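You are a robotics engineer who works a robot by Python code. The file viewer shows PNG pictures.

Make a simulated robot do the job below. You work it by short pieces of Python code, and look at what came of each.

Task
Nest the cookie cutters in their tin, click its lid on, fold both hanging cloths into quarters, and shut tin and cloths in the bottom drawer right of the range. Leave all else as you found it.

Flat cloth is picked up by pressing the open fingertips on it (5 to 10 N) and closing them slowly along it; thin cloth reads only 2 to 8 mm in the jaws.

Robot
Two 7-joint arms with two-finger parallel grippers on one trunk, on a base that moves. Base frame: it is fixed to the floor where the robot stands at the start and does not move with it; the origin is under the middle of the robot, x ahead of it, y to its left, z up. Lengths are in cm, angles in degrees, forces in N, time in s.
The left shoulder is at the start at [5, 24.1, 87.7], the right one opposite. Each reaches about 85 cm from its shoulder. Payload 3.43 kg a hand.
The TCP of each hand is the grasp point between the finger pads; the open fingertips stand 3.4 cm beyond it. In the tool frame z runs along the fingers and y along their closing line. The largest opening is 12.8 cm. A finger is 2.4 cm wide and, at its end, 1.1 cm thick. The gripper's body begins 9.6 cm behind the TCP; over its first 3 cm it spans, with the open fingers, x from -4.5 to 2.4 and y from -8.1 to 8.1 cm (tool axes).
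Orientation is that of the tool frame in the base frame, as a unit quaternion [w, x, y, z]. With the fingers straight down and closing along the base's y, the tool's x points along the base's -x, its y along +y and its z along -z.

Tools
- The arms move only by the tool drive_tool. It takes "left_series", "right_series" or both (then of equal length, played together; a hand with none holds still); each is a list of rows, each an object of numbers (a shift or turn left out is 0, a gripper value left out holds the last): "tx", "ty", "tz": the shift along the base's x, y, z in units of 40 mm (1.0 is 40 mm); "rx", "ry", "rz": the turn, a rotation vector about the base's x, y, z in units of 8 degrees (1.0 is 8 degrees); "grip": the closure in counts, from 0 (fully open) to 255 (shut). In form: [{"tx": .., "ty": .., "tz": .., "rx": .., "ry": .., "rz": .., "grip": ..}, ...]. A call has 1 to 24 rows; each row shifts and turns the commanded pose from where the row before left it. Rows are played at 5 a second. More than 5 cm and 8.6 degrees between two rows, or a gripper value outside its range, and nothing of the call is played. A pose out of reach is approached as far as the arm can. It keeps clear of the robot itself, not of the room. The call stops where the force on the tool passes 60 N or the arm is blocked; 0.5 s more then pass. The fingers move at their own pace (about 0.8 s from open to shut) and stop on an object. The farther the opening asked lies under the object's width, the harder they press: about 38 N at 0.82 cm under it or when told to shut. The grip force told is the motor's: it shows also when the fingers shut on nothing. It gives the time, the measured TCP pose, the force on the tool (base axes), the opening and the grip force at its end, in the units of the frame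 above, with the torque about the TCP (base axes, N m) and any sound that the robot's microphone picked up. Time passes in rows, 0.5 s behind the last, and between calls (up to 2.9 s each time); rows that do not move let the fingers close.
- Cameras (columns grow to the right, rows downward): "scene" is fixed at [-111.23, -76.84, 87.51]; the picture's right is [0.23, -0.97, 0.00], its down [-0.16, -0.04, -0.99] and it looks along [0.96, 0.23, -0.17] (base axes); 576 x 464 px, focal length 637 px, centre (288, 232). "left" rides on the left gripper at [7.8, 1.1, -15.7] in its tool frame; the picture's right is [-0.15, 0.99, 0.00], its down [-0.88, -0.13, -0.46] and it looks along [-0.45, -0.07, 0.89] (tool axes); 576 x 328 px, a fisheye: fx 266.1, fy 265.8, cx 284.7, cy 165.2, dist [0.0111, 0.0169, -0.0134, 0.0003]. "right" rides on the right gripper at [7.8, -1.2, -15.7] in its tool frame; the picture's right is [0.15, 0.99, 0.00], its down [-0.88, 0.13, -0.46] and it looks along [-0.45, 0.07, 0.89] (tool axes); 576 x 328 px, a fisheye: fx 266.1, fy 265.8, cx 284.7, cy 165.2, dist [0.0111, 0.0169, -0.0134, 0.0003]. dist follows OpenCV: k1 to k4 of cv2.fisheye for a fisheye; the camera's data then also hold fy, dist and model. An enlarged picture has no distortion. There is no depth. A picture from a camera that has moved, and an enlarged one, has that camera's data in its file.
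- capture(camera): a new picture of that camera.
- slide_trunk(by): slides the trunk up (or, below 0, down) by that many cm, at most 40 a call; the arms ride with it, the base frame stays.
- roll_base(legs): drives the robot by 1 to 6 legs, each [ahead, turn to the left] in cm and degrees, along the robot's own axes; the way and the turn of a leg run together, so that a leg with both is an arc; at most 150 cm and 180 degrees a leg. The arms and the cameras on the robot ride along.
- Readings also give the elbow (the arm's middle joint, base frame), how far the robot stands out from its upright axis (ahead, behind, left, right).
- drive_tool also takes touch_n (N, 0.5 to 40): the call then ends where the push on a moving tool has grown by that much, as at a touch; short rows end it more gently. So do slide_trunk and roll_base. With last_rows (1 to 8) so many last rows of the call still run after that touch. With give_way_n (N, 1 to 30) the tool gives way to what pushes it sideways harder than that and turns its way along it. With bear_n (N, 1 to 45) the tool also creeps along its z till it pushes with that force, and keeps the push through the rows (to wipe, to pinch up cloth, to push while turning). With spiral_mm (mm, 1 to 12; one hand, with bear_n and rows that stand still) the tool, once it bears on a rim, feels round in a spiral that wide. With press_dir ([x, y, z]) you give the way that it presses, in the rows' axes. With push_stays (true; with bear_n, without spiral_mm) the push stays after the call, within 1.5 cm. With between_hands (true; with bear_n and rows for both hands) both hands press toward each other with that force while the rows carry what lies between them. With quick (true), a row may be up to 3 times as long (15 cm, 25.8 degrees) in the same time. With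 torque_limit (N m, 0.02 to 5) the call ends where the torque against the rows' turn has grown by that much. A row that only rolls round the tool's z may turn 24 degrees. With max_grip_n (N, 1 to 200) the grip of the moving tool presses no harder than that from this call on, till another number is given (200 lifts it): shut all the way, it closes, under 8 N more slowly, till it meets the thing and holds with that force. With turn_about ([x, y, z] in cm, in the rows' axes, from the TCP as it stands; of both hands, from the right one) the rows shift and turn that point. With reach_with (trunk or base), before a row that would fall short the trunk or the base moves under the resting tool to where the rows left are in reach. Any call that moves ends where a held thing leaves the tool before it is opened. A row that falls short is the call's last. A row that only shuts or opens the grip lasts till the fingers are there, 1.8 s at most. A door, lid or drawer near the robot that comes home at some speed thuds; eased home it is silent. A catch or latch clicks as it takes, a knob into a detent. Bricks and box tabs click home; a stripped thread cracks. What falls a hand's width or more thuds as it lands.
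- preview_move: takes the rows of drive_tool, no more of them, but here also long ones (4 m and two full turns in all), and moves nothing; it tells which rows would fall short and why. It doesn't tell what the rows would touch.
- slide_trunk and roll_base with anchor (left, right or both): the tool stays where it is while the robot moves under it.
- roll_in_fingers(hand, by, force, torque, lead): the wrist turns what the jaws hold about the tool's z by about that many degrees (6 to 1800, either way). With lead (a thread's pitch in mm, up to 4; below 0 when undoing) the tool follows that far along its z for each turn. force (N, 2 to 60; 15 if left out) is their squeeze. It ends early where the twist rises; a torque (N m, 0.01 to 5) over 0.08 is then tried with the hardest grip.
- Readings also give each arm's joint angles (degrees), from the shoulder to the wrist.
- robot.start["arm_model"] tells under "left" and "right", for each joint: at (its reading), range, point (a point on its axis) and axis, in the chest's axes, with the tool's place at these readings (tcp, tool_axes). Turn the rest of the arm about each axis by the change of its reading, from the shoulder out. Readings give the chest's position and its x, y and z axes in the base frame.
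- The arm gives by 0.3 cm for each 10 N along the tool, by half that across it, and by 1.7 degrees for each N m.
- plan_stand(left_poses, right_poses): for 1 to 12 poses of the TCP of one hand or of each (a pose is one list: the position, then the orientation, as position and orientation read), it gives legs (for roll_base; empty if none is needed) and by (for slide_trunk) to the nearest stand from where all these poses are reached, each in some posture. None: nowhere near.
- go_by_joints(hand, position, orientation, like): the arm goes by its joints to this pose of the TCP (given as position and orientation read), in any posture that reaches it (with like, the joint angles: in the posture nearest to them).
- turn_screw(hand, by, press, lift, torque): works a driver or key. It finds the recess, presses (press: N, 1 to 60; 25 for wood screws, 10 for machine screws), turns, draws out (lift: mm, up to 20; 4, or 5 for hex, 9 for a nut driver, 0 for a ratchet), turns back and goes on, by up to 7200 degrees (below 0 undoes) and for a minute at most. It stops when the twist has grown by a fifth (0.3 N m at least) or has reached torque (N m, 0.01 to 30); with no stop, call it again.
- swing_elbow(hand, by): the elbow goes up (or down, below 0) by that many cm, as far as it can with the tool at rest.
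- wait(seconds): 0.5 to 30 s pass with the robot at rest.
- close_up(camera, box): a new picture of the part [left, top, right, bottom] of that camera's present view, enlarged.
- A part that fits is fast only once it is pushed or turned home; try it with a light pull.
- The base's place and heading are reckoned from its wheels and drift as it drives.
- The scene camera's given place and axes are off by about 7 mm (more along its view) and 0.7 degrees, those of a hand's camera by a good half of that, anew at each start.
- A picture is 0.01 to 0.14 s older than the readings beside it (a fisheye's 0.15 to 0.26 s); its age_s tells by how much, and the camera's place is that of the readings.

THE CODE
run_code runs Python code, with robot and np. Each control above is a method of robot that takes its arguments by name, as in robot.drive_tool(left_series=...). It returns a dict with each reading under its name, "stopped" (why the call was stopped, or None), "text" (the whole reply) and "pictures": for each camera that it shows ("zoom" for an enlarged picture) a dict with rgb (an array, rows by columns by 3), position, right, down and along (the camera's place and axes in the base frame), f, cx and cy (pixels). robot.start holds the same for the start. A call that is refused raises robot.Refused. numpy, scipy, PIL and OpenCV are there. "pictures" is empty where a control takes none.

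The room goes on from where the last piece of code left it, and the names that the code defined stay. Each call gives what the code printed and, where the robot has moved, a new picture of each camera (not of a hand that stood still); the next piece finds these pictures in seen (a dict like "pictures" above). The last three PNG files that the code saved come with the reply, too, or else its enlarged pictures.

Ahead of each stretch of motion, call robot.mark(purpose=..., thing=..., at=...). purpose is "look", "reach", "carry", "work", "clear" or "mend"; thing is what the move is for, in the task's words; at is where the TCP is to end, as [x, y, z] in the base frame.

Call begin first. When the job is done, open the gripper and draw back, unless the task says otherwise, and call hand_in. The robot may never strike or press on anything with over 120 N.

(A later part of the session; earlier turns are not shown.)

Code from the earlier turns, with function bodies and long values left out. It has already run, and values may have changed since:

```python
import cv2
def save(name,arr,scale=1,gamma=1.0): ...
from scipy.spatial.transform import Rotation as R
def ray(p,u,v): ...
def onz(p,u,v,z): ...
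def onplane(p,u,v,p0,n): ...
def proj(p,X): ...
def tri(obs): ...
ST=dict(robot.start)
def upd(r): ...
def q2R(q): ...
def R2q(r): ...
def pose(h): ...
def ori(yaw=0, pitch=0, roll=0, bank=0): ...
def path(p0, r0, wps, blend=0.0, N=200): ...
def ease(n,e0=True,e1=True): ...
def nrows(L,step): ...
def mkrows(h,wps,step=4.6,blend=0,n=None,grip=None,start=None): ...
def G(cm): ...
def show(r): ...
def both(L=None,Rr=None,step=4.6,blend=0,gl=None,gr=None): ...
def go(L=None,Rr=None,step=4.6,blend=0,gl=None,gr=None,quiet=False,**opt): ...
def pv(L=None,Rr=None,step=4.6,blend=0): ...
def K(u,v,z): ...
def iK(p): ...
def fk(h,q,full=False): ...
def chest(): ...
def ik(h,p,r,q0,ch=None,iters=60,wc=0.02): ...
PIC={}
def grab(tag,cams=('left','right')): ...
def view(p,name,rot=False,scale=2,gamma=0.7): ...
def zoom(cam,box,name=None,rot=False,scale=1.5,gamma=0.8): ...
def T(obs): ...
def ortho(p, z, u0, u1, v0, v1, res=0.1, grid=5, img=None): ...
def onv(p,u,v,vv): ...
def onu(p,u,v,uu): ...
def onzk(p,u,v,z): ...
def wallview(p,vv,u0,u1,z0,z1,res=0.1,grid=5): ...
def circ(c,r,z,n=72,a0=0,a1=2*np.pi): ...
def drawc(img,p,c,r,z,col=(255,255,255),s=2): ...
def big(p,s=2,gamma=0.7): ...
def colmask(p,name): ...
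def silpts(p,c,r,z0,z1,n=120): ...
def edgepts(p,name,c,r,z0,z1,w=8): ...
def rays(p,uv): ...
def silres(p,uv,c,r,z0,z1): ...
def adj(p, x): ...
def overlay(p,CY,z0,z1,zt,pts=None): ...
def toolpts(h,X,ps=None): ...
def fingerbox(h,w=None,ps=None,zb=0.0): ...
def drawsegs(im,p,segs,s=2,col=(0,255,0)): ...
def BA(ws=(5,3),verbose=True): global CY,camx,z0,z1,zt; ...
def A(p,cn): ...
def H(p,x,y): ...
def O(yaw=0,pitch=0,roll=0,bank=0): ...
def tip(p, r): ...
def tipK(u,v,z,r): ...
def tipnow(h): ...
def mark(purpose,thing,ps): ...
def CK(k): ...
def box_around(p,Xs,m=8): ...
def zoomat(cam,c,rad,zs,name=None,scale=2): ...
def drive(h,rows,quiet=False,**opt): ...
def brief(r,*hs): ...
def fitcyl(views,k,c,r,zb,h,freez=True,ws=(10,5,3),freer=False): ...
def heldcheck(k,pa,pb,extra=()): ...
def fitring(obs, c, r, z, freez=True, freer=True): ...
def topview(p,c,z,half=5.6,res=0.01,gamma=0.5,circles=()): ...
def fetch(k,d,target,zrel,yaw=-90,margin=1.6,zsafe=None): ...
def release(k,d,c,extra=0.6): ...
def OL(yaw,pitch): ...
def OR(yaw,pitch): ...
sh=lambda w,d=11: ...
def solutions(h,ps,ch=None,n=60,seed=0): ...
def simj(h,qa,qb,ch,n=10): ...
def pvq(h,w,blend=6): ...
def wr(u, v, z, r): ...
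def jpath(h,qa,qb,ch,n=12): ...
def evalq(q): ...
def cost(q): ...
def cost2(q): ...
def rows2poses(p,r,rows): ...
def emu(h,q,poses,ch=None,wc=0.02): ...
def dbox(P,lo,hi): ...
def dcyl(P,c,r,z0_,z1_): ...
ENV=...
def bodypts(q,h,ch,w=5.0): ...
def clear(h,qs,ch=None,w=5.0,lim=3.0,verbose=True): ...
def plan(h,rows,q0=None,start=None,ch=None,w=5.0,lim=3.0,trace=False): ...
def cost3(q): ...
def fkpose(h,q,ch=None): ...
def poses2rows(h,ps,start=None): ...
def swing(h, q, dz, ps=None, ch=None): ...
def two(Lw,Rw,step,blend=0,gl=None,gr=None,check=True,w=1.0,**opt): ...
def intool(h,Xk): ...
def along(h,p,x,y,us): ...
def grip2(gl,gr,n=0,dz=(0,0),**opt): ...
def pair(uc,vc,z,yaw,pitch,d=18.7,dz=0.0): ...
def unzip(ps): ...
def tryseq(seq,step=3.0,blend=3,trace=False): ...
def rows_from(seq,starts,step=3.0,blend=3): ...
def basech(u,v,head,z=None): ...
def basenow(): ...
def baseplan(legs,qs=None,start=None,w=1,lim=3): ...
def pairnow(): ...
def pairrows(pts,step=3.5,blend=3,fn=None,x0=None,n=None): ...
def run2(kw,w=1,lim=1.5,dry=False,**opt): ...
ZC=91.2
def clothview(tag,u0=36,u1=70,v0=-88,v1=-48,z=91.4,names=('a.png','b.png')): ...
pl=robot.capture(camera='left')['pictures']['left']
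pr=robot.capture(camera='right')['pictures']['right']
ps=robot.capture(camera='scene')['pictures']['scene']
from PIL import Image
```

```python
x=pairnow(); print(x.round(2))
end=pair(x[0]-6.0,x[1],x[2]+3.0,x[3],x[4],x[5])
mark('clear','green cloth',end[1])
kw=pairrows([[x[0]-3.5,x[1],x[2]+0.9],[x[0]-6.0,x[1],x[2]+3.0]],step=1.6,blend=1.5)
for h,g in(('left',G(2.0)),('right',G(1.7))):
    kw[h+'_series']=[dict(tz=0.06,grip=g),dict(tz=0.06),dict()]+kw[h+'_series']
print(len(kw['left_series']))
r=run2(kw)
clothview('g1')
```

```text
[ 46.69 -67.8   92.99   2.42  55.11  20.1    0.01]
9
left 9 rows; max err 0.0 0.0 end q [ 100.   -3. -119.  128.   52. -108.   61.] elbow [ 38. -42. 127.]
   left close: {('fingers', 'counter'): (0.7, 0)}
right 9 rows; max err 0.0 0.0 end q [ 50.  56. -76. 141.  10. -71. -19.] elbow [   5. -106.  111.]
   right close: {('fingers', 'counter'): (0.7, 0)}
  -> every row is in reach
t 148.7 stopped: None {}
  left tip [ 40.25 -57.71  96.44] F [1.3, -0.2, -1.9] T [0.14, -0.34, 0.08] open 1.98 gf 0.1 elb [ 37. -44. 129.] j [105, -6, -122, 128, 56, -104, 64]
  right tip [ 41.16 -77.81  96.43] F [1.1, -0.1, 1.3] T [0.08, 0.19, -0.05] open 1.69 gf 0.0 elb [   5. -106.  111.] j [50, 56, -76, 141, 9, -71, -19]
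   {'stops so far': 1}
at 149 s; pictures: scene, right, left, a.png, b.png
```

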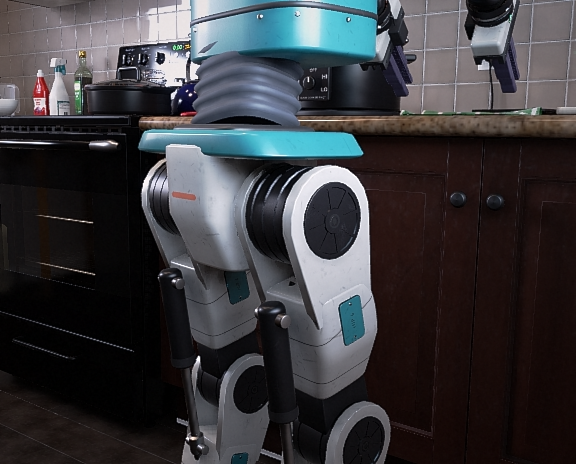

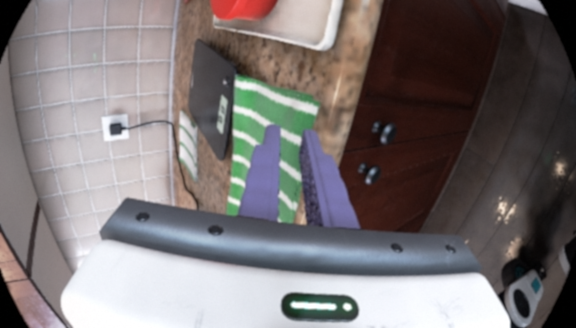

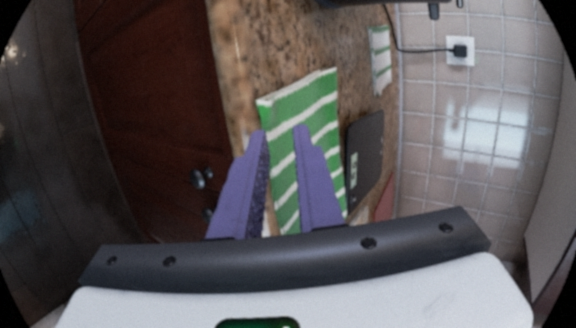

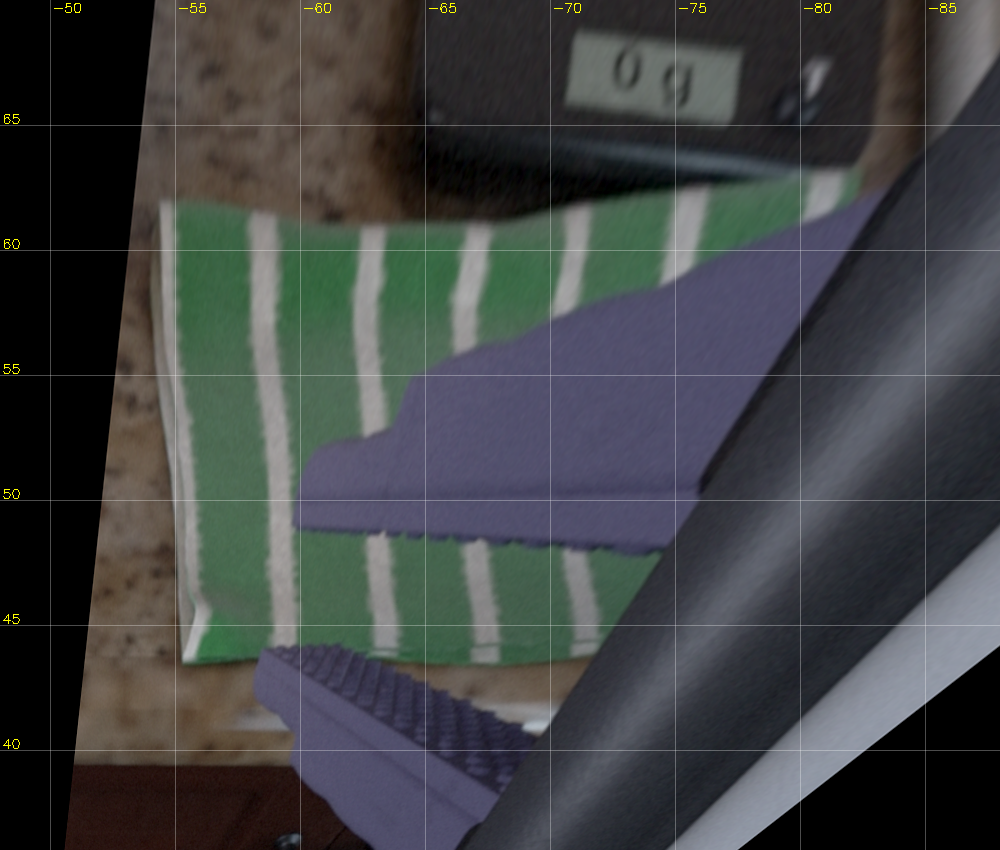

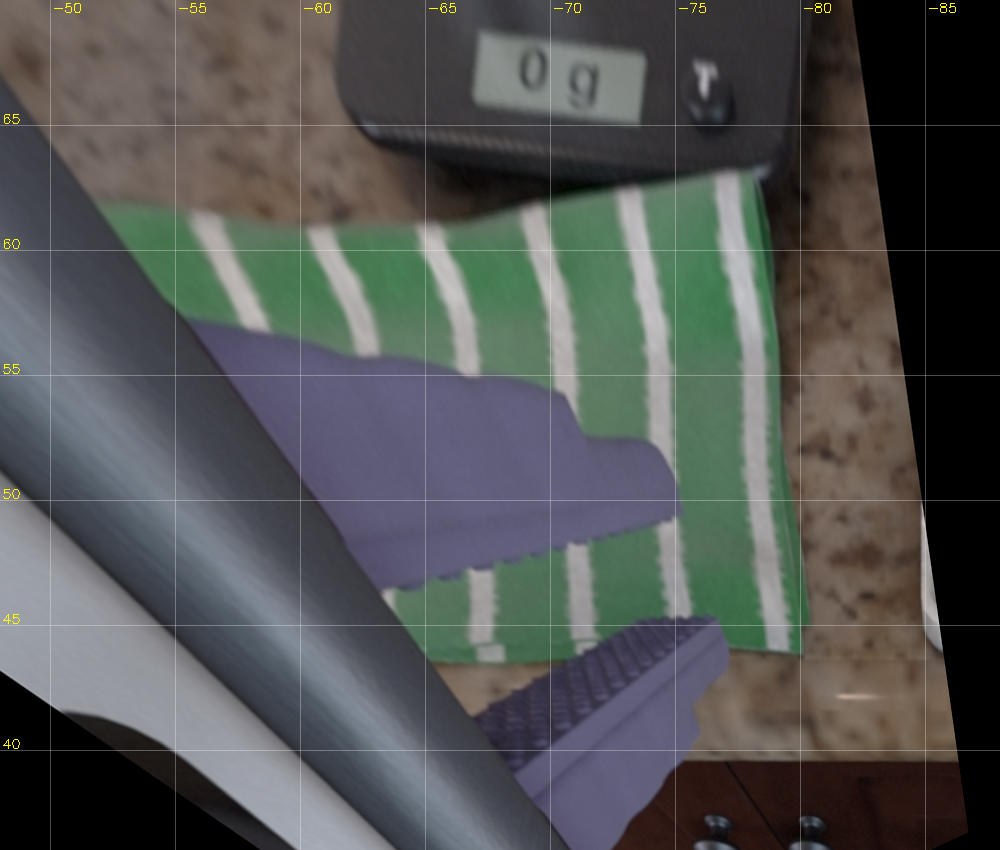

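```python
def O2(yaw,pitch,bank,roll): return R.from_euler('z',yaw-20.6,degrees=True)*R.from_euler('y',-pitch,degrees=True)*R.from_euler('x',bank,degrees=True)*ori(0,0,roll,0)
def pair2(uc,vc,z,yaw,pitch,d=10.8,dz=0.0,tl=6.0,tr=6.0):
    ax=np.array([-np.sin(np.radians(yaw)),np.cos(np.radians(yaw))])*d/2
    return tipK(uc+ax[0],vc+ax[1],z+dz/2,O2(yaw,pitch,-tl,90)),tipK(uc-ax[0],vc-ax[1],z-dz/2,O2(yaw,pitch,tr,-90))
def rel(ps,stand):
    # the pose that, from the present stand, is the same to the robot as ps is from 'stand'
    c,C=chest(); c2,C2=basech(*stand); M=R.from_matrix(C@C2.T)
    return (c+M.apply(ps[0]-c2),M*ps[1])
def pvrel(Ps,stand=None):
    Lp=[p[0] if stand is None else rel(p[0],stand) for p in Ps]; Rp=[p[1] if stand is None else rel(p[1],stand) for p in Ps]
    kw=dict(left_series=poses2rows('left',Lp),right_series=poses2rows('right',Rp))
    try: return robot.preview_move(**kw),kw
    except robot.Refused as e: return {'text':'refused '+str(e)},kw
print(basenow(), chest()[0], ST['stands out'])
for h in('left','right'): print(h,iK(fk(ST[h+'_joint angles'],h)[3][1]) if False else '', robot.start['arm_model'][h].keys() if hasattr(robot.start['arm_model'][h],'keys') else '')
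x=pairnow(); print(x)
r,kw=pvrel([pair2(45,-67.5,103,2.4,40,22,0,0,0)])
print(r)
```

```text
(np.float64(-1.4138378465513561), np.float64(-53.42336158033917), np.float64(-14.78115235412212)) [-20.12 -49.51 122.58] [49.0, 28.0, 30.0, 55.0]
left  dict_keys(['at', 'range', 'point', 'axis', 'slides', 'tcp', 'tool_axes'])
right  dict_keys(['at', 'range', 'point', 'axis', 'slides', 'tcp', 'tool_axes'])
[ 40.71 -67.76  96.44   2.59  55.22  20.11   0.01]
{'stopped': None, 'text': 'every row is in reach', 'every row is in reach': '', 'pictures': {}}
at 149 s; pictures: scene
```

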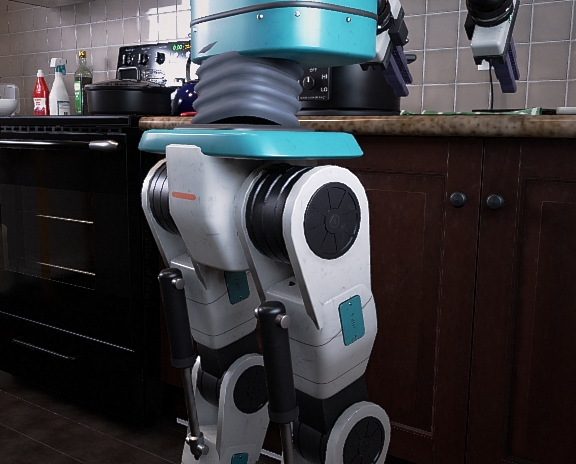

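```python
def standafter(legs,start=None):
    u,v,h=start or basenow()
    for L,A_ in legs:
        for i in range(24):
            hm=np.radians(h+A_/48); u+=L/24*np.cos(hm); v+=L/24*np.sin(hm); h+=A_/24
    return (u,v,h)
def carried(ps,stand):
    c,C=chest(); c2,C2=basech(*stand); M=R.from_matrix(C2@C.T)
    return (c2+M.apply(ps[0]-c),M*ps[1])
def lerp2(X,n):
    X=np.array(X,float); out=[]
    for a,b,k in zip(X[:-1],X[1:],n):
        for i in range(1,k+1): out.append(pair2(*(a+(b-a)*i/k)))
    return out
def state_after(stand):
    pl,pr=carried(pose('left'),stand),carried(pose('right'),stand)
    a=iK(pl[0]+pl[1].apply([0,0,3.4])); b=iK(pr[0]+pr[1].apply([0,0,3.4])); c=(a+b)/2; d=a-b
    zl=iK(pl[1].apply([0,0,1]))
    return [c[0],c[1],c[2],np.degrees(np.arctan2(-d[0],d[1])),np.degrees(np.arccos(-zl[2])),np.hypot(d[0],d[1]),d[2],0,0]
for yaw in(93.4,-86.6):
  for legs in([[0,0]],[[6,0]],[[10,0]],[[14,0]],[[10,10]],[[10,-10]],[[10,-20]]):
    st=standafter(legs); x0=state_after(st)
    X=[x0,[50,-67.3,102,(yaw+x0[3])/2,15,18,0,3,3],[51.6,-67.3,98,yaw,0,10.8,0,6,6],[51.6,-67.3,91.6,yaw,0,10.8,0,6,6],[51.6,-67.3,106,yaw,0,10.8,0,6,6]]
    r,kw=pvrel(lerp2(X,[4,4,1,2]),st)
    print(yaw,legs,np.round(st,1),r['text'][:330].replace('\n',' | '))
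```

```text
93.4 [[0, 0]] [ -1.4 -53.4 -14.8] left hand would fall short: row 10, 11 (row 10: the arm would meet the other arm; short by 3.3 cm and 0.0 degrees; another posture of the arm reaches the last pose; with reach_with the robot looks for a place from which the rows are in reach) | right hand would fall short: row 6, 7, 8, 9, 10, 11 (row 6: the arm is stretched; short
93.4 [[6, 0]] [  4.4 -55.  -14.8] every row is in reach
93.4 [[10, 0]] [  8.3 -56.  -14.8] every row is in reach
93.4 [[14, 0]] [ 12.1 -57.  -14.8] every row is in reach
93.4 [[10, 10]] [  8.4 -55.1  -4.8] every row is in reach
93.4 [[10, -10]] [  8.  -56.8 -24.8] left hand would fall short: row 11 (row 11: the arm would meet the other arm; short by 3.3 cm and 0.0 degrees; another posture of the arm reaches the last pose; with reach_with the robot looks for a place from which the rows are in reach) | right hand would fall short: row 8, 9, 10, 11 (row 8: the arm would meet the robot's body; 
93.4 [[10, -20]] [  7.6 -57.6 -34.8] right hand would fall short: row 6, 7, 8, 9, 10, 11 (row 6: the arm would meet the robot's body; short by 1.8 cm and 10.0 degrees; no clear posture reaches the last pose from here; it does with the tool turned by [22.0, -20.0, -2.0] degrees about the base axes; with reach_with the robot looks for a place from which the rows are 
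-86.6 [[0, 0]] [ -1.4 -53.4 -14.8] left hand would fall short: row 9, 10, 11 (row 9: the arm is stretched; short by 5.3 cm and 1.0 degrees; no clear posture reaches the last pose from here; it does with the base 10.0 cm ahead and 0.0 to the left; it does with the tool turned by [-13.0, -7.0, 1.0] degrees about the base axes; with reach_with the robot looks for a 
-86.6 [[6, 0]] [  4.4 -55.  -14.8] every row is in reach
-86.6 [[10, 0]] [  8.3 -56.  -14.8] every row is in reach
-86.6 [[14, 0]] [ 12.1 -57.  -14.8] every row is in reach
-86.6 [[10, 10]] [  8.4 -55.1  -4.8] every row is in reach
-86.6 [[10, -10]] [  8.  -56.8 -24.8] every row is in reach
-86.6 [[10, -20]] [  7.6 -57.6 -34.8] every row is in reach
at 149 s; pictures: scene
```

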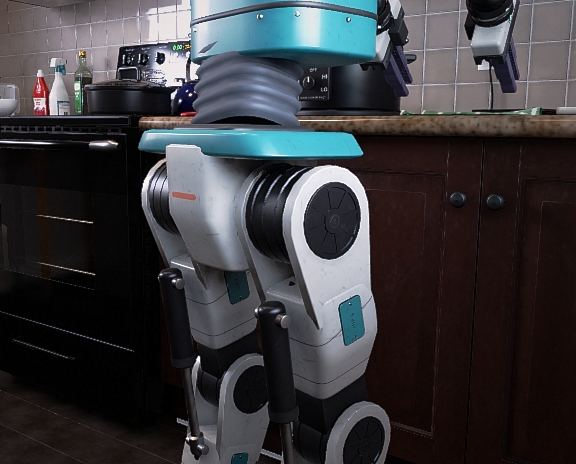

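```python
print([k for k in PIC.keys()])
pl=PIC['g1Lf']; pr=PIC['g1Rf']
save('a.png',ortho(A(pl,'L'),91.3,36,100,-90,-25,0.08,5))
save('b.png',ortho(A(pr,'R'),91.3,36,100,-125,-55,0.08,5))
```

```text
['1L', '1R', '1S', '2L', '2R', '2S', '2z1', '2z2', '2z3', '2z4', '2z5', '3L', '3R', '4L', '4R', '4zL', '4zR', '4zL2', '4zL3', '4zR2', '4zL4', '4zL5', '5a', '5b', '5c', '6a', '6b', '7b', '8a', '8b', '9a', '9b', '10a', '10b', '11b', '12b', '13L', '13R', '13L2', '14L', '14R', '15L', '15R', '16L', '16R', '17L', '17La', '17Ra', '18L', '18R', '18Rz', '18Lz', '19Lf', '19L', '19Rf', '19R', '20Lf', '20L', '20Rf', '20R', '21Lf', '21L', '21Rf', '21R', '22Lf', '22L', '22Rf', '22R', 'g1Lf', 'g1L', 'g1Rf', 'g1R']
at 149 s; pictures: a.png, b.png
```

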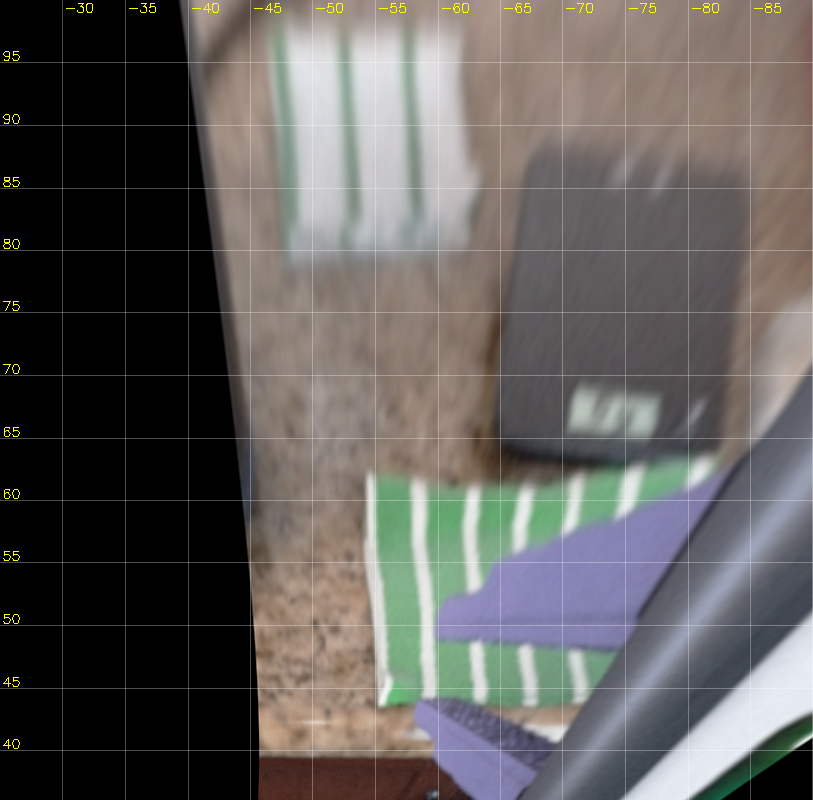

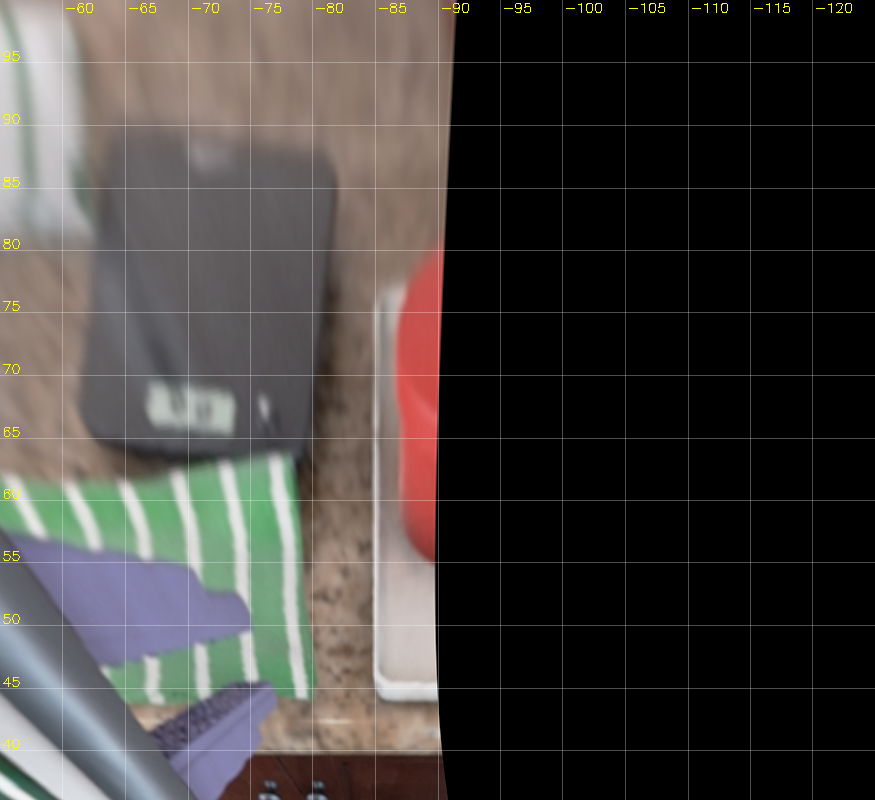

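```python
def emul(Ps,stand,q=None,w=1,lim=6,trace=False):
    ch=basech(*stand) if len(stand)==3 else basech(*stand); out={}
    for k,h in enumerate(('left','right')):
        ps=[p[k] for p in Ps]
        o=emu(h,ST[h+'_joint angles'] if q is None else q[h],ps,ch,0.003)
        print('  ',h,'max err',round(max(x[1] for x in o),1),round(max(x[2] for x in o),1),'end q',o[-1][0].round(0),'elbow',iK(o[-1][3][3]).round(0))
        if trace:
            for x in o[::trace]: print('        ',x[0].round(0),iK(x[3][3]).round(0),iK(x[3][5]).round(0))
        bad=clear(h,[x[0] for x in o],ch,w,lim,False); print('     ',{k_:v for k_,v in bad.items() if not(k_[0] in('fingers',) and k_[1] in('counter','scale'))})
        out[h]=o[-1][0]
    return out
for yaw,sg,legs in((-86.6,-1,[[8,0]]),(-86.6,-1,[[8,-10]]),(93.4,1,[[8,0]])):
    st=standafter(legs); x0=state_after(st); print(yaw,legs,np.round(st,1)); baseplan(legs)
    X=[x0,[50,-67.3,102,(yaw+x0[3])/2,15,18,0,3,3],[51.6,-67.3,98,yaw,0,10.8,0,6,6],[51.6,-67.3,91.6,yaw,0,10.8,0,6,6],[51.6,-67.3,106,yaw,0,10.8,0,6,6],[52,-51.5,105,sg*90,sg*25,10.8,0,6,6],[52,-57,92.8,sg*90,sg*35,10.8,0,6,6]]
    r,kw=pvrel(lerp2(X,[4,4,1,2,3,3]),st); print('  ',r['text'][:400])
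    emul(lerp2(X,[8,8,2,4,5,4]),st,trace=3)
```

```text
-86.6 [[8, 0]] [  6.3 -55.5 -14.8]
base -> 6.3 -55.5 -14.8 close: {}
   every row is in reach
   left max err 0.0 0.0 end q [  93.  -10. -120.   41.  105. -106. -117.] elbow [ 45. -48. 123.]
         [ 109.    3. -121.  132.   53.  -95.   56.] [ 46. -41. 132.] [ 28. -58. 114.]
         [ 119.   26. -121.  131.   61.  -65.   18.] [ 45. -28. 135.] [ 38. -54. 121.]
         [ 120.   31. -118.  112.   95.  -57.  -35.] [ 44. -25. 136.] [ 49. -54. 127.]
         [ 113.   25. -112.   93.  109.  -66.  -67.] [ 46. -29. 133.] [ 55. -57. 127.]
         [ 106.   16. -108.   77.  113.  -75.  -90.] [ 47. -34. 130.] [ 59. -62. 126.]
         [ 102.    6. -107.   63.  113.  -84. -109.] [ 47. -40. 128.] [ 60. -67. 125.]
         [  99.    6. -107.   63.  111.  -82. -108.] [ 47. -40. 127.] [ 60. -67. 122.]
         [ 108.    5. -102.   59.  116.  -93. -110.] [ 46. -40. 132.] [ 60. -67. 133.]
         [ 110.    9. -108.   64.  114. -102. -112.] [ 46. -38. 132.] [ 60. -65. 131.]
         [ 107.    7. -114.   65.  110. -106. -112.] [ 47. -39. 131.] [ 60. -65. 126.]
         [  93.  -10. -120.   41.  105. -106. -117.] [ 45. -48. 123.] [ 60. -72. 115.]
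      {('body', 'cooker'): (5.9, 28), ('body', 'scale'): (5.4, 30), ('camera', 'cooker'): (5.3, 5), ('fingers', 'cabinet'): (4.5, 17), ('fingers', 'cooker'): (4.3, 26)}
   right max err 0.7 1.7 end q [ 63.  24. -73. 105.  79. -67.  61.] elbow [ 28. -97. 110.]
         [ 54.  49. -74. 142.  18. -84. -17.] [  16. -106.  110.] [ 27. -78. 114.]
         [  62.   31.  -66.  135.   40. -113.   -4.] [  25. -100.  110.] [ 31. -73. 121.]
         [  78.   25.  -69.  122.   67. -114.   19.] [ 30. -98. 117.] [ 36. -70. 127.]
         [  80.   21.  -71.  114.   76. -112.   36.] [ 31. -96. 118.] [ 39. -69. 127.]
         [  80.   18.  -73.  109.   78. -108.   52.] [ 32. -95. 118.] [ 42. -68. 126.]
         [  79.   17.  -74.  105.   77. -102.   66.] [ 32. -95. 118.] [ 43. -68. 125.]
         [ 78.  18. -78. 105.  75. -99.  66.] [ 32. -95. 117.] [ 43. -68. 122.]
         [  90.   16.  -71.  102.   88. -106.   67.] [ 33. -94. 123.] [ 43. -68. 133.]
         [ 86.  10. -70.  99.  88. -94.  73.] [ 34. -91. 121.] [ 44. -65. 131.]
         [ 77.  11. -71. 102.  83. -81.  74.] [ 33. -92. 116.] [ 44. -65. 126.]
         [ 63.  24. -73. 105.  79. -67.  61.] [ 28. -97. 110.] [ 44. -72. 115.]
      {('fingers', 'cabinet'): (4.6, 17)}
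-86.6 [[8, -10]] [  6.1 -56.1 -24.8]
base -> 6.1 -56.1 -24.8 close: {}
   every row is in reach
   left max err 0.0 0.0 end q [  98.    9. -122.   63.  108. -102. -105.] elbow [ 50. -46. 126.]
         [ 110.    4. -122.  134.   53.  -95.   57.] [ 48. -48. 132.] [ 28. -62. 114.]
         [ 122.   33. -125.  136.   59.  -65.   18.] [ 49. -32. 136.] [ 38. -56. 121.]
         [ 127.   44. -125.  119.   94.  -56.  -37.] [ 47. -26. 136.] [ 49. -55. 127.]
         [ 119.   39. -119.  103.  109.  -64.  -67.] [ 49. -29. 134.] [ 56. -58. 127.]
         [ 112.   32. -115.   90.  114.  -72.  -86.] [ 50. -34. 132.] [ 59. -62. 126.]
         [ 107.   23. -113.   79.  115.  -79. -102.] [ 51. -39. 130.] [ 60. -67. 125.]
         [ 104.   23. -113.   79.  112.  -77. -102.] [ 51. -39. 129.] [ 60. -67. 122.]
         [ 112.   23. -107.   76.  118.  -89. -103.] [ 50. -38. 133.] [ 60. -67. 133.]
         [ 115.   26. -112.   80.  115. -100. -105.] [ 50. -37. 134.] [ 60. -65. 131.]
         [ 112.   24. -118.   81.  112. -104. -105.] [ 50. -38. 132.] [ 60. -65. 126.]
         [  98.    9. -122.   63.  108. -102. -105.] [ 50. -46. 126.] [ 60. -72. 115.]
      {('elbow', 'cooker'): (5.9, 17), ('body', 'cooker'): (5.9, 28), ('body', 'scale'): (5.4, 30), ('fingers', 'cabinet'): (4.5, 17), ('fingers', 'cooker'): (4.3, 26)}
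   right max err 0.9 2.1 end q [ 64.  10. -74.  94.  80. -70.  54.] elbow [ 24. -95. 109.]
         [ 54.  47. -74. 141.  17. -86. -17.] [   8. -107.  110.] [ 23. -82. 114.]
         [  63.   23.  -68.  131.   38. -114.   -4.] [  20. -101.  110.] [ 29. -74. 121.]
         [  78.   12.  -72.  114.   65. -114.   18.] [ 26. -97. 117.] [ 36. -70. 127.]
         [  81.    7.  -72.  104.   73. -112.   33.] [ 28. -94. 118.] [ 39. -68. 127.]
         [  81.    4.  -74.   98.   75. -107.   46.] [ 28. -93. 118.] [ 42. -68. 126.]
         [  79.    3.  -75.   94.   75. -102.   58.] [ 28. -93. 117.] [ 43. -68. 125.]
         [ 78.   4. -78.  94.  73. -98.  58.] [ 28. -93. 116.] [ 43. -68. 122.]
         [  90.    2.  -71.   91.   85. -106.   59.] [ 29. -92. 123.] [ 43. -68. 133.]
         [ 86.  -3. -70.  88.  86. -94.  65.] [ 30. -90. 121.] [ 44. -65. 131.]
         [ 77.  -2. -71.  90.  83. -82.  66.] [ 29. -90. 116.] [ 44. -65. 126.]
         [ 64.  10. -74.  94.  80. -70.  54.] [ 24. -95. 109.] [ 44. -72. 115.]
      {('fingers', 'cabinet'): (4.6, 17)}
93.4 [[8, 0]] [  6.3 -55.5 -14.8]
base -> 6.3 -55.5 -14.8 close: {}
   every row is in reach
   left max err 0.0 0.0 end q [  99.   -4. -115.   85.  101. -101.   97.] elbow [ 46. -45. 127.]
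         [ 105.   -4. -116.  125.   63. -104.   63.] [ 45. -45. 130.] [ 27. -62. 114.]
         [ 106.    2. -104.  117.   81. -101.   62.] [ 46. -42. 131.] [ 31. -66. 121.]
         [106.   9. -97. 111.  94. -98.  67.] [ 47. -38. 131.] [ 36. -66. 127.]
         [105.  10. -95. 105.  98. -94.  78.] [ 47. -38. 130.] [ 39. -67. 127.]
         [103.   9. -97. 100.  97. -89.  91.] [ 47. -38. 129.] [ 42. -68. 126.]
         [101.   9. -98.  98.  95. -84. 106.] [ 47. -38. 128.] [ 43. -68. 125.]
         [  99.    9. -100.   98.   92.  -82.  106.] [ 48. -38. 127.] [ 43. -68. 122.]
         [109.   9. -92.  95. 102. -91. 103.] [ 46. -38. 132.] [ 43. -68. 133.]
         [ 111.   14.  -97.  100.  107. -101.   99.] [ 46. -35. 133.] [ 44. -65. 131.]
         [ 110.   13. -106.  102.  106. -104.   98.] [ 47. -36. 133.] [ 44. -65. 126.]
         [  99.   -4. -115.   85.  101. -101.   97.] [ 46. -45. 127.] [ 44. -72. 115.]
      {('fingers', 'cabinet'): (4.6, 17)}
   right max err 0.0 0.0 end q [  75.    3.  -76.   53.  103.  -78. -152.] elbow [ 34. -87. 115.]
         [ 57.  57. -75. 137.  26. -66. -28.] [  14. -108.  113.] [ 30. -82. 114.]
         [ 75.  49. -74. 118.  68. -66. -61.] [  20. -107.  117.] [ 40. -84. 121.]
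         [ 85.  31. -76.  92.  88. -81. -87.] [  28. -101.  121.] [ 50. -81. 127.]
         [  89.   17.  -79.   73.   93.  -90. -108.] [ 32. -95. 122.] [ 56. -77. 127.]
         [  90.    6.  -82.   60.   94.  -95. -127.] [ 35. -89. 123.] [ 59. -72. 126.]
         [  91.   -2.  -87.   53.   92.  -98. -143.] [ 36. -85. 123.] [ 60. -67. 125.]
         [  89.   -2.  -88.   53.   92.  -95. -143.] [ 36. -85. 122.] [ 60. -67. 122.]
         [  99.   -4.  -85.   48.   97. -105. -144.] [ 35. -84. 128.] [ 60. -67. 133.]
         [  96.   -9.  -79.   44.  102.  -96. -141.] [ 36. -81. 126.] [ 60. -65. 131.]
         [  87.   -7.  -77.   49.  104.  -86. -141.] [ 36. -83. 122.] [ 60. -65. 126.]
         [  75.    3.  -76.   53.  103.  -78. -152.] [ 34. -87. 115.] [ 60. -72. 115.]
      {('body', 'cooker'): (5.9, 28), ('body', 'scale'): (5.4, 30), ('fingers', 'cabinet'): (4.5, 17), ('fingers', 'cooker'): (4.3, 26)}
at 149 s; pictures: scene
```

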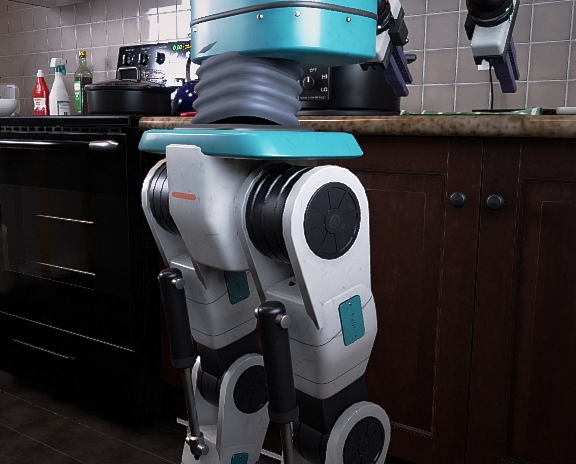

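```python
YW=-86.6
tgt=pair2(51.6,-67.3,96.5,YW,0,10.8,0,6,6)
mark('reach','green cloth',tgt[1])
r=upd(robot.roll_base(legs=[[8,-10]])); brief(r); print(basenow())
x0=list(pairnow())+[0,0]; print(np.round(x0,1))
kw=pairrows([[50,-68.5,101,(YW+x0[3])/2,15,18,0,3,3],[51.6,-67.3,96.5,YW,0,10.8,0,6,6]],step=4.2,blend=8,fn=pair2,x0=x0)
for h in('left','right'): kw[h+'_series'][0]['grip']=G(6.2)
print(len(kw['left_series']))
r=run2(kw,lim=3)
def shots(tag,scale=2):
    for cam,cn,nm in(('left','L','a.png'),('right','R','b.png')):
        p=robot.capture(camera=cam)['pictures'][cam]; PIC[tag+cn+'f']=p; save(nm,p['rgb'],scale,0.85)
clothview('g2',36,70,-88,-48)
```

```text
t 150.2 stopped: None {}
  left tip [ 46.31 -67.49  96.42] F [-0.6, -1.2, 1.0] T [0.34, 0.02, 0.36] open 1.98 gf 0.0 elb [ 46. -53. 129.] j [105, -6, -122, 128, 55, -104, 64]
  right tip [ 43.57 -87.47  96.46] F [0.2, -1.9, 0.0] T [0.17, -0.05, 0.19] open 1.69 gf 0.0 elb [   4. -109.  111.] j [50, 56, -76, 141, 9, -71, -19]
   {'stops so far': 1}
(np.float64(5.938358894412623), np.float64(-56.044125415971564), np.float64(-24.780831845558012))
[ 44.9 -77.5  96.4  -7.8  55.2  20.2  -0.    0.    0. ]
16
left 16 rows; max err 0.0 0.0 end q [ 106.   23. -113.   79.  114.  -78. -102.] elbow [ 51. -39. 130.]
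   left close: {}
right 16 rows; max err 0.8 1.8 end q [  75.    3.  -73.   93.   71. -103.   57.] elbow [ 28. -92. 115.]
   right close: {}
  -> every row is in reach
t 153.9 stopped: None {}
  left tip [ 56.98 -67.    96.48] F [1.6, -2.2, -0.2] T [0.36, 0.2, 0.03] open 6.23 gf 0.1 elb [ 51. -39. 130.] j [106, 22, -115, 79, 115, -77, -103]
  right tip [ 46.29 -67.66  96.54] F [-0.9, 0.1, 0.6] T [-0.03, -0.1, 0.08] open 6.12 gf 0.1 elb [ 28. -93. 118.] j [81, 4, -79, 93, 76, -98, 59]
   {'stops so far': 1}
at 154 s; pictures: scene, right, left, a.png, b.png
```

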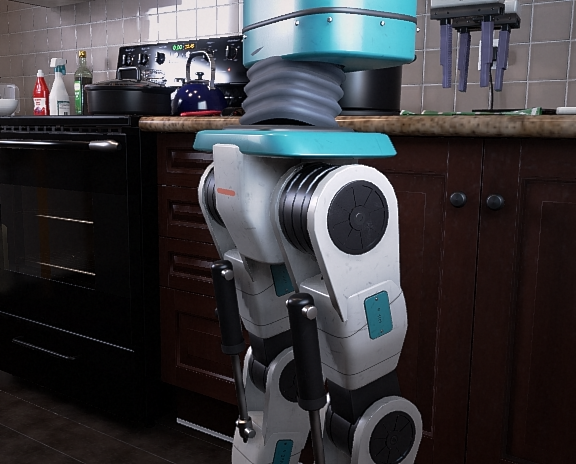

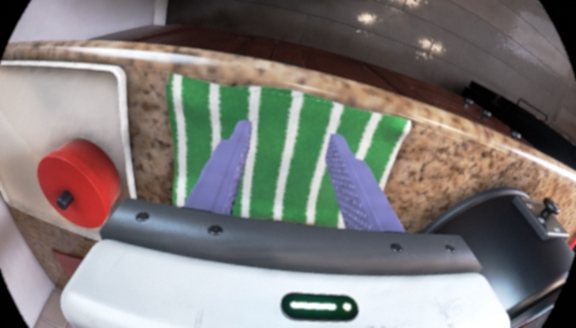

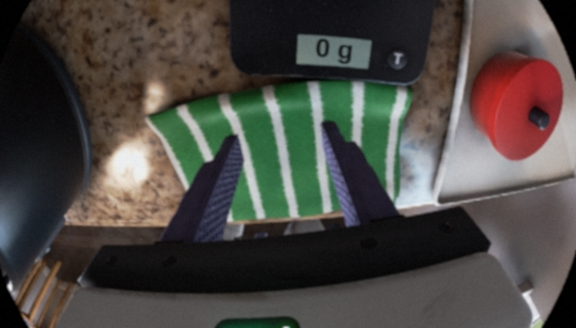

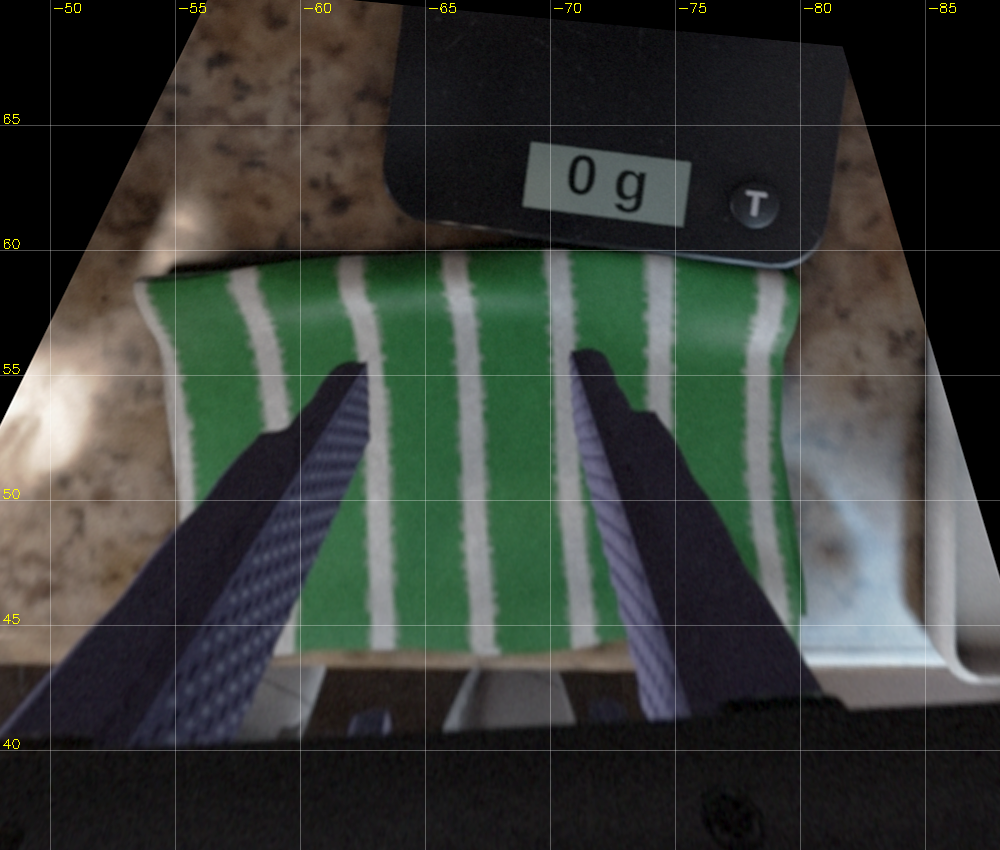

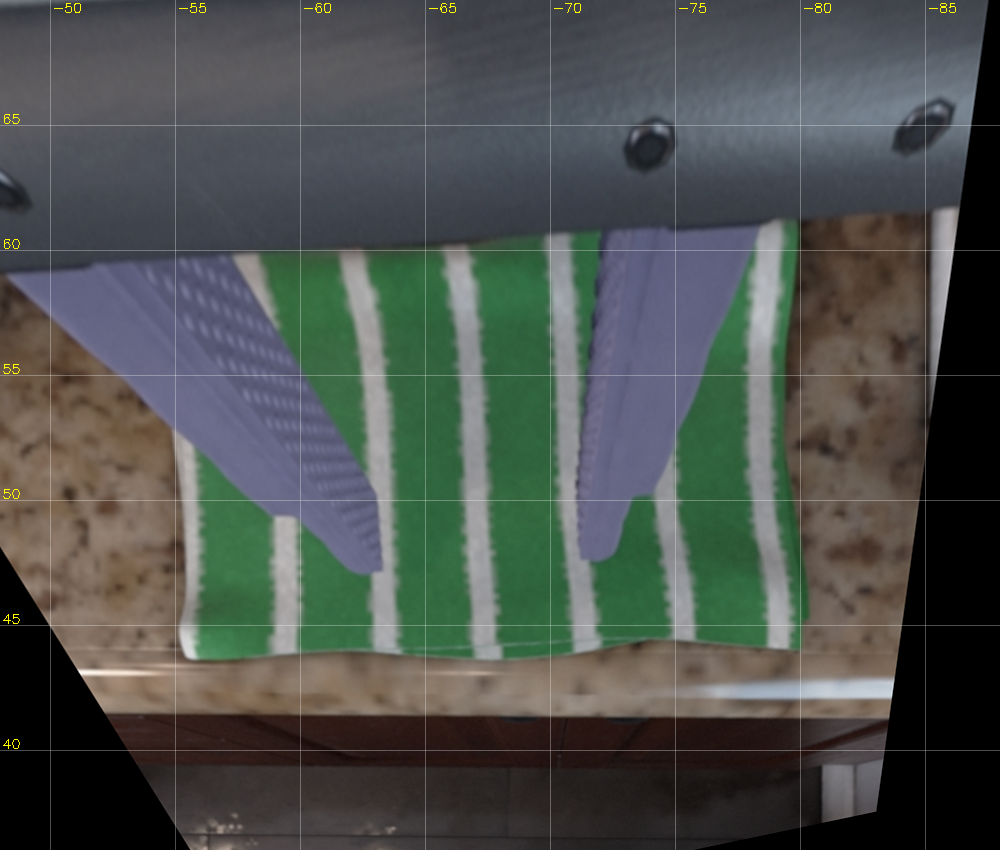

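```python
def state2(tl=6,tr=6,pitch=None):
    x=pairnow(); a=iK(pose('left')[1].apply([0,0,1])); b=iK(pose('right')[1].apply([0,0,1])); m=a+b
    hd=np.array([np.cos(np.radians(x[3])),np.sin(np.radians(x[3])),0])
    x[4]=np.degrees(np.arctan2(m@hd,-m[2])); return list(x)+[tl,tr]
x0=state2(); print(np.round(x0,2))
tgt=pair2(51.7,-67.37,92.2,-87.0,0,10.8,0,6,6)
mark('work','green cloth',tgt[1])
kw=pairrows([[51.7,-67.37,92.2,-87.0,0,10.8,0,6,6]],step=1.6,blend=0,fn=pair2,x0=x0)
r=upd(robot.drive_tool(**kw)); brief(r)
gs=[int(round(g)) for g in np.linspace(G(6.2),255,13)[1:]]
rows=[dict() for _ in range(7)]+[dict(grip=g) for g in gs]+[dict() for _ in range(3)]
r=upd(robot.drive_tool(left_series=rows,right_series=rows,bear_n=7,max_grip_n=25)); brief(r)
clothview('g3',36,70,-88,-48)
```

```text
[ 51.64 -67.33  96.51 -86.45  -0.04  10.71  -0.06   6.     6.  ]
t 154.8 stopped: None {}
  left tip [ 57.21 -67.1   92.18] F [1.3, -1.4, 0.6] T [0.21, 0.14, 0.11] open 6.23 gf 0.0 elb [ 51. -40. 128.] j [103, 22, -117, 78, 113, -72, -103]
  right tip [ 46.3  -67.65  92.12] F [0.7, 0.4, -0.7] T [-0.05, -0.09, 0.11] open 6.12 gf 0.0 elb [ 28. -93. 116.] j [77, 4, -82, 93, 72, -94, 59]
   {'stops so far': 1}
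t 162.0 stopped: None {}
  left tip [ 56.95 -67.27  91.52] F [-0.1, -1.8, 6.7] T [0.08, 0.3, -0.01] open 1.12 gf 20.9 elb [ 51. -40. 128.] j [102, 21, -117, 78, 112, -72, -103]
  right tip [ 46.47 -67.53  91.47] F [1.7, 2.1, 8.2] T [-0.28, 0.13, 0.08] open 1.22 gf 21.5 elb [ 28. -93. 115.] j [76, 4, -83, 92, 71, -93, 58]
   {'left_mean force': [0.78, -1.61, 5.91], 'right_mean force': [0.35, 0.85, 6.35], 'stops so far': 1}
at 162 s; pictures: scene, right, left, a.png, b.png
```

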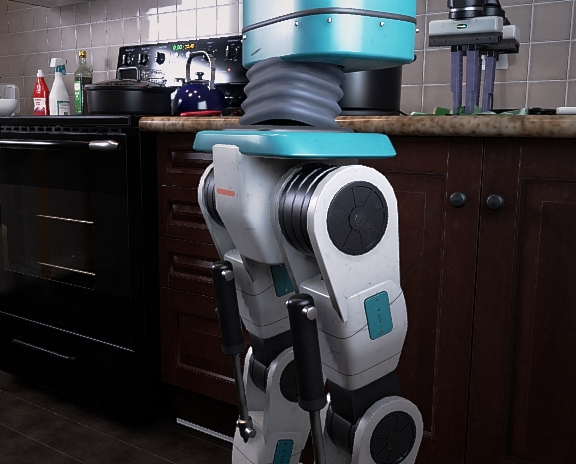

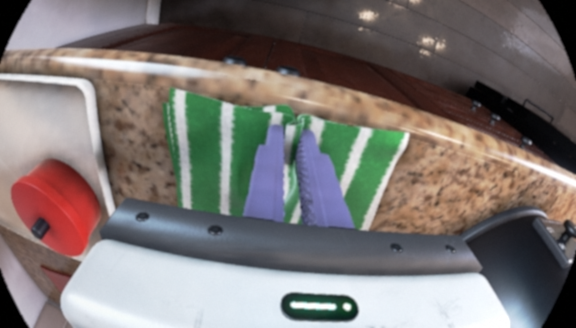

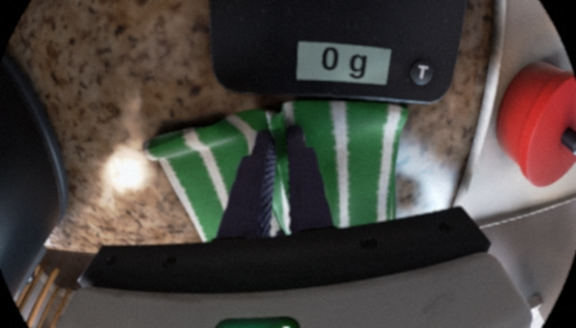

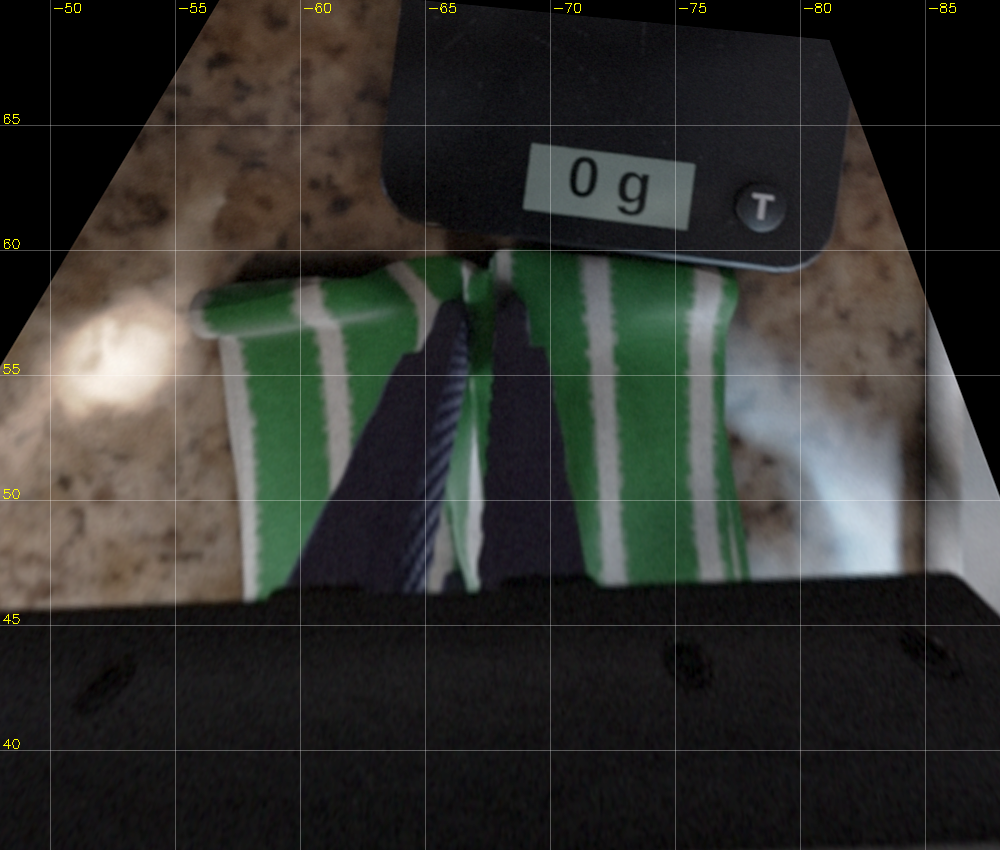

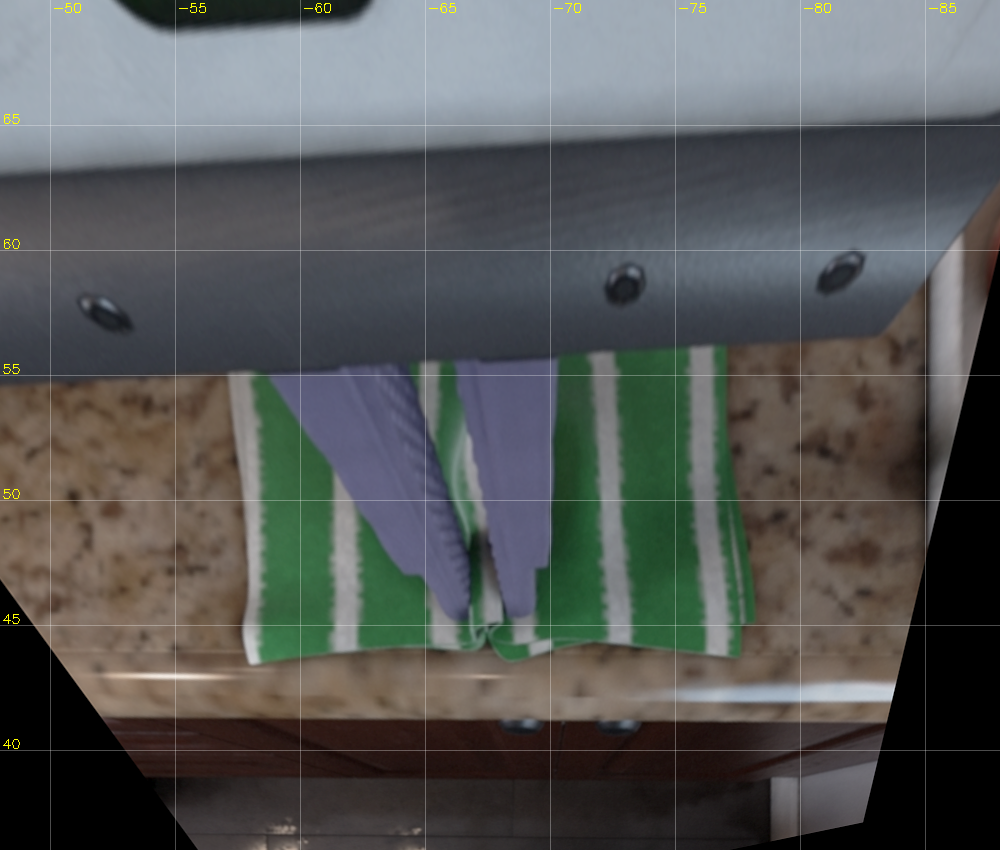

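```python
p=zoomat('right',K(45.5,-67.5,92),3.5,[91.3,94],'a.png',2)
p=zoomat('left',K(58,-67.2,92),4.0,[91.3,94],'b.png',2)
p=zoom('scene',[410,70,520,130],'c.png',False,2)
```

```text
at 162 s; pictures: a.png, b.png, c.png
```

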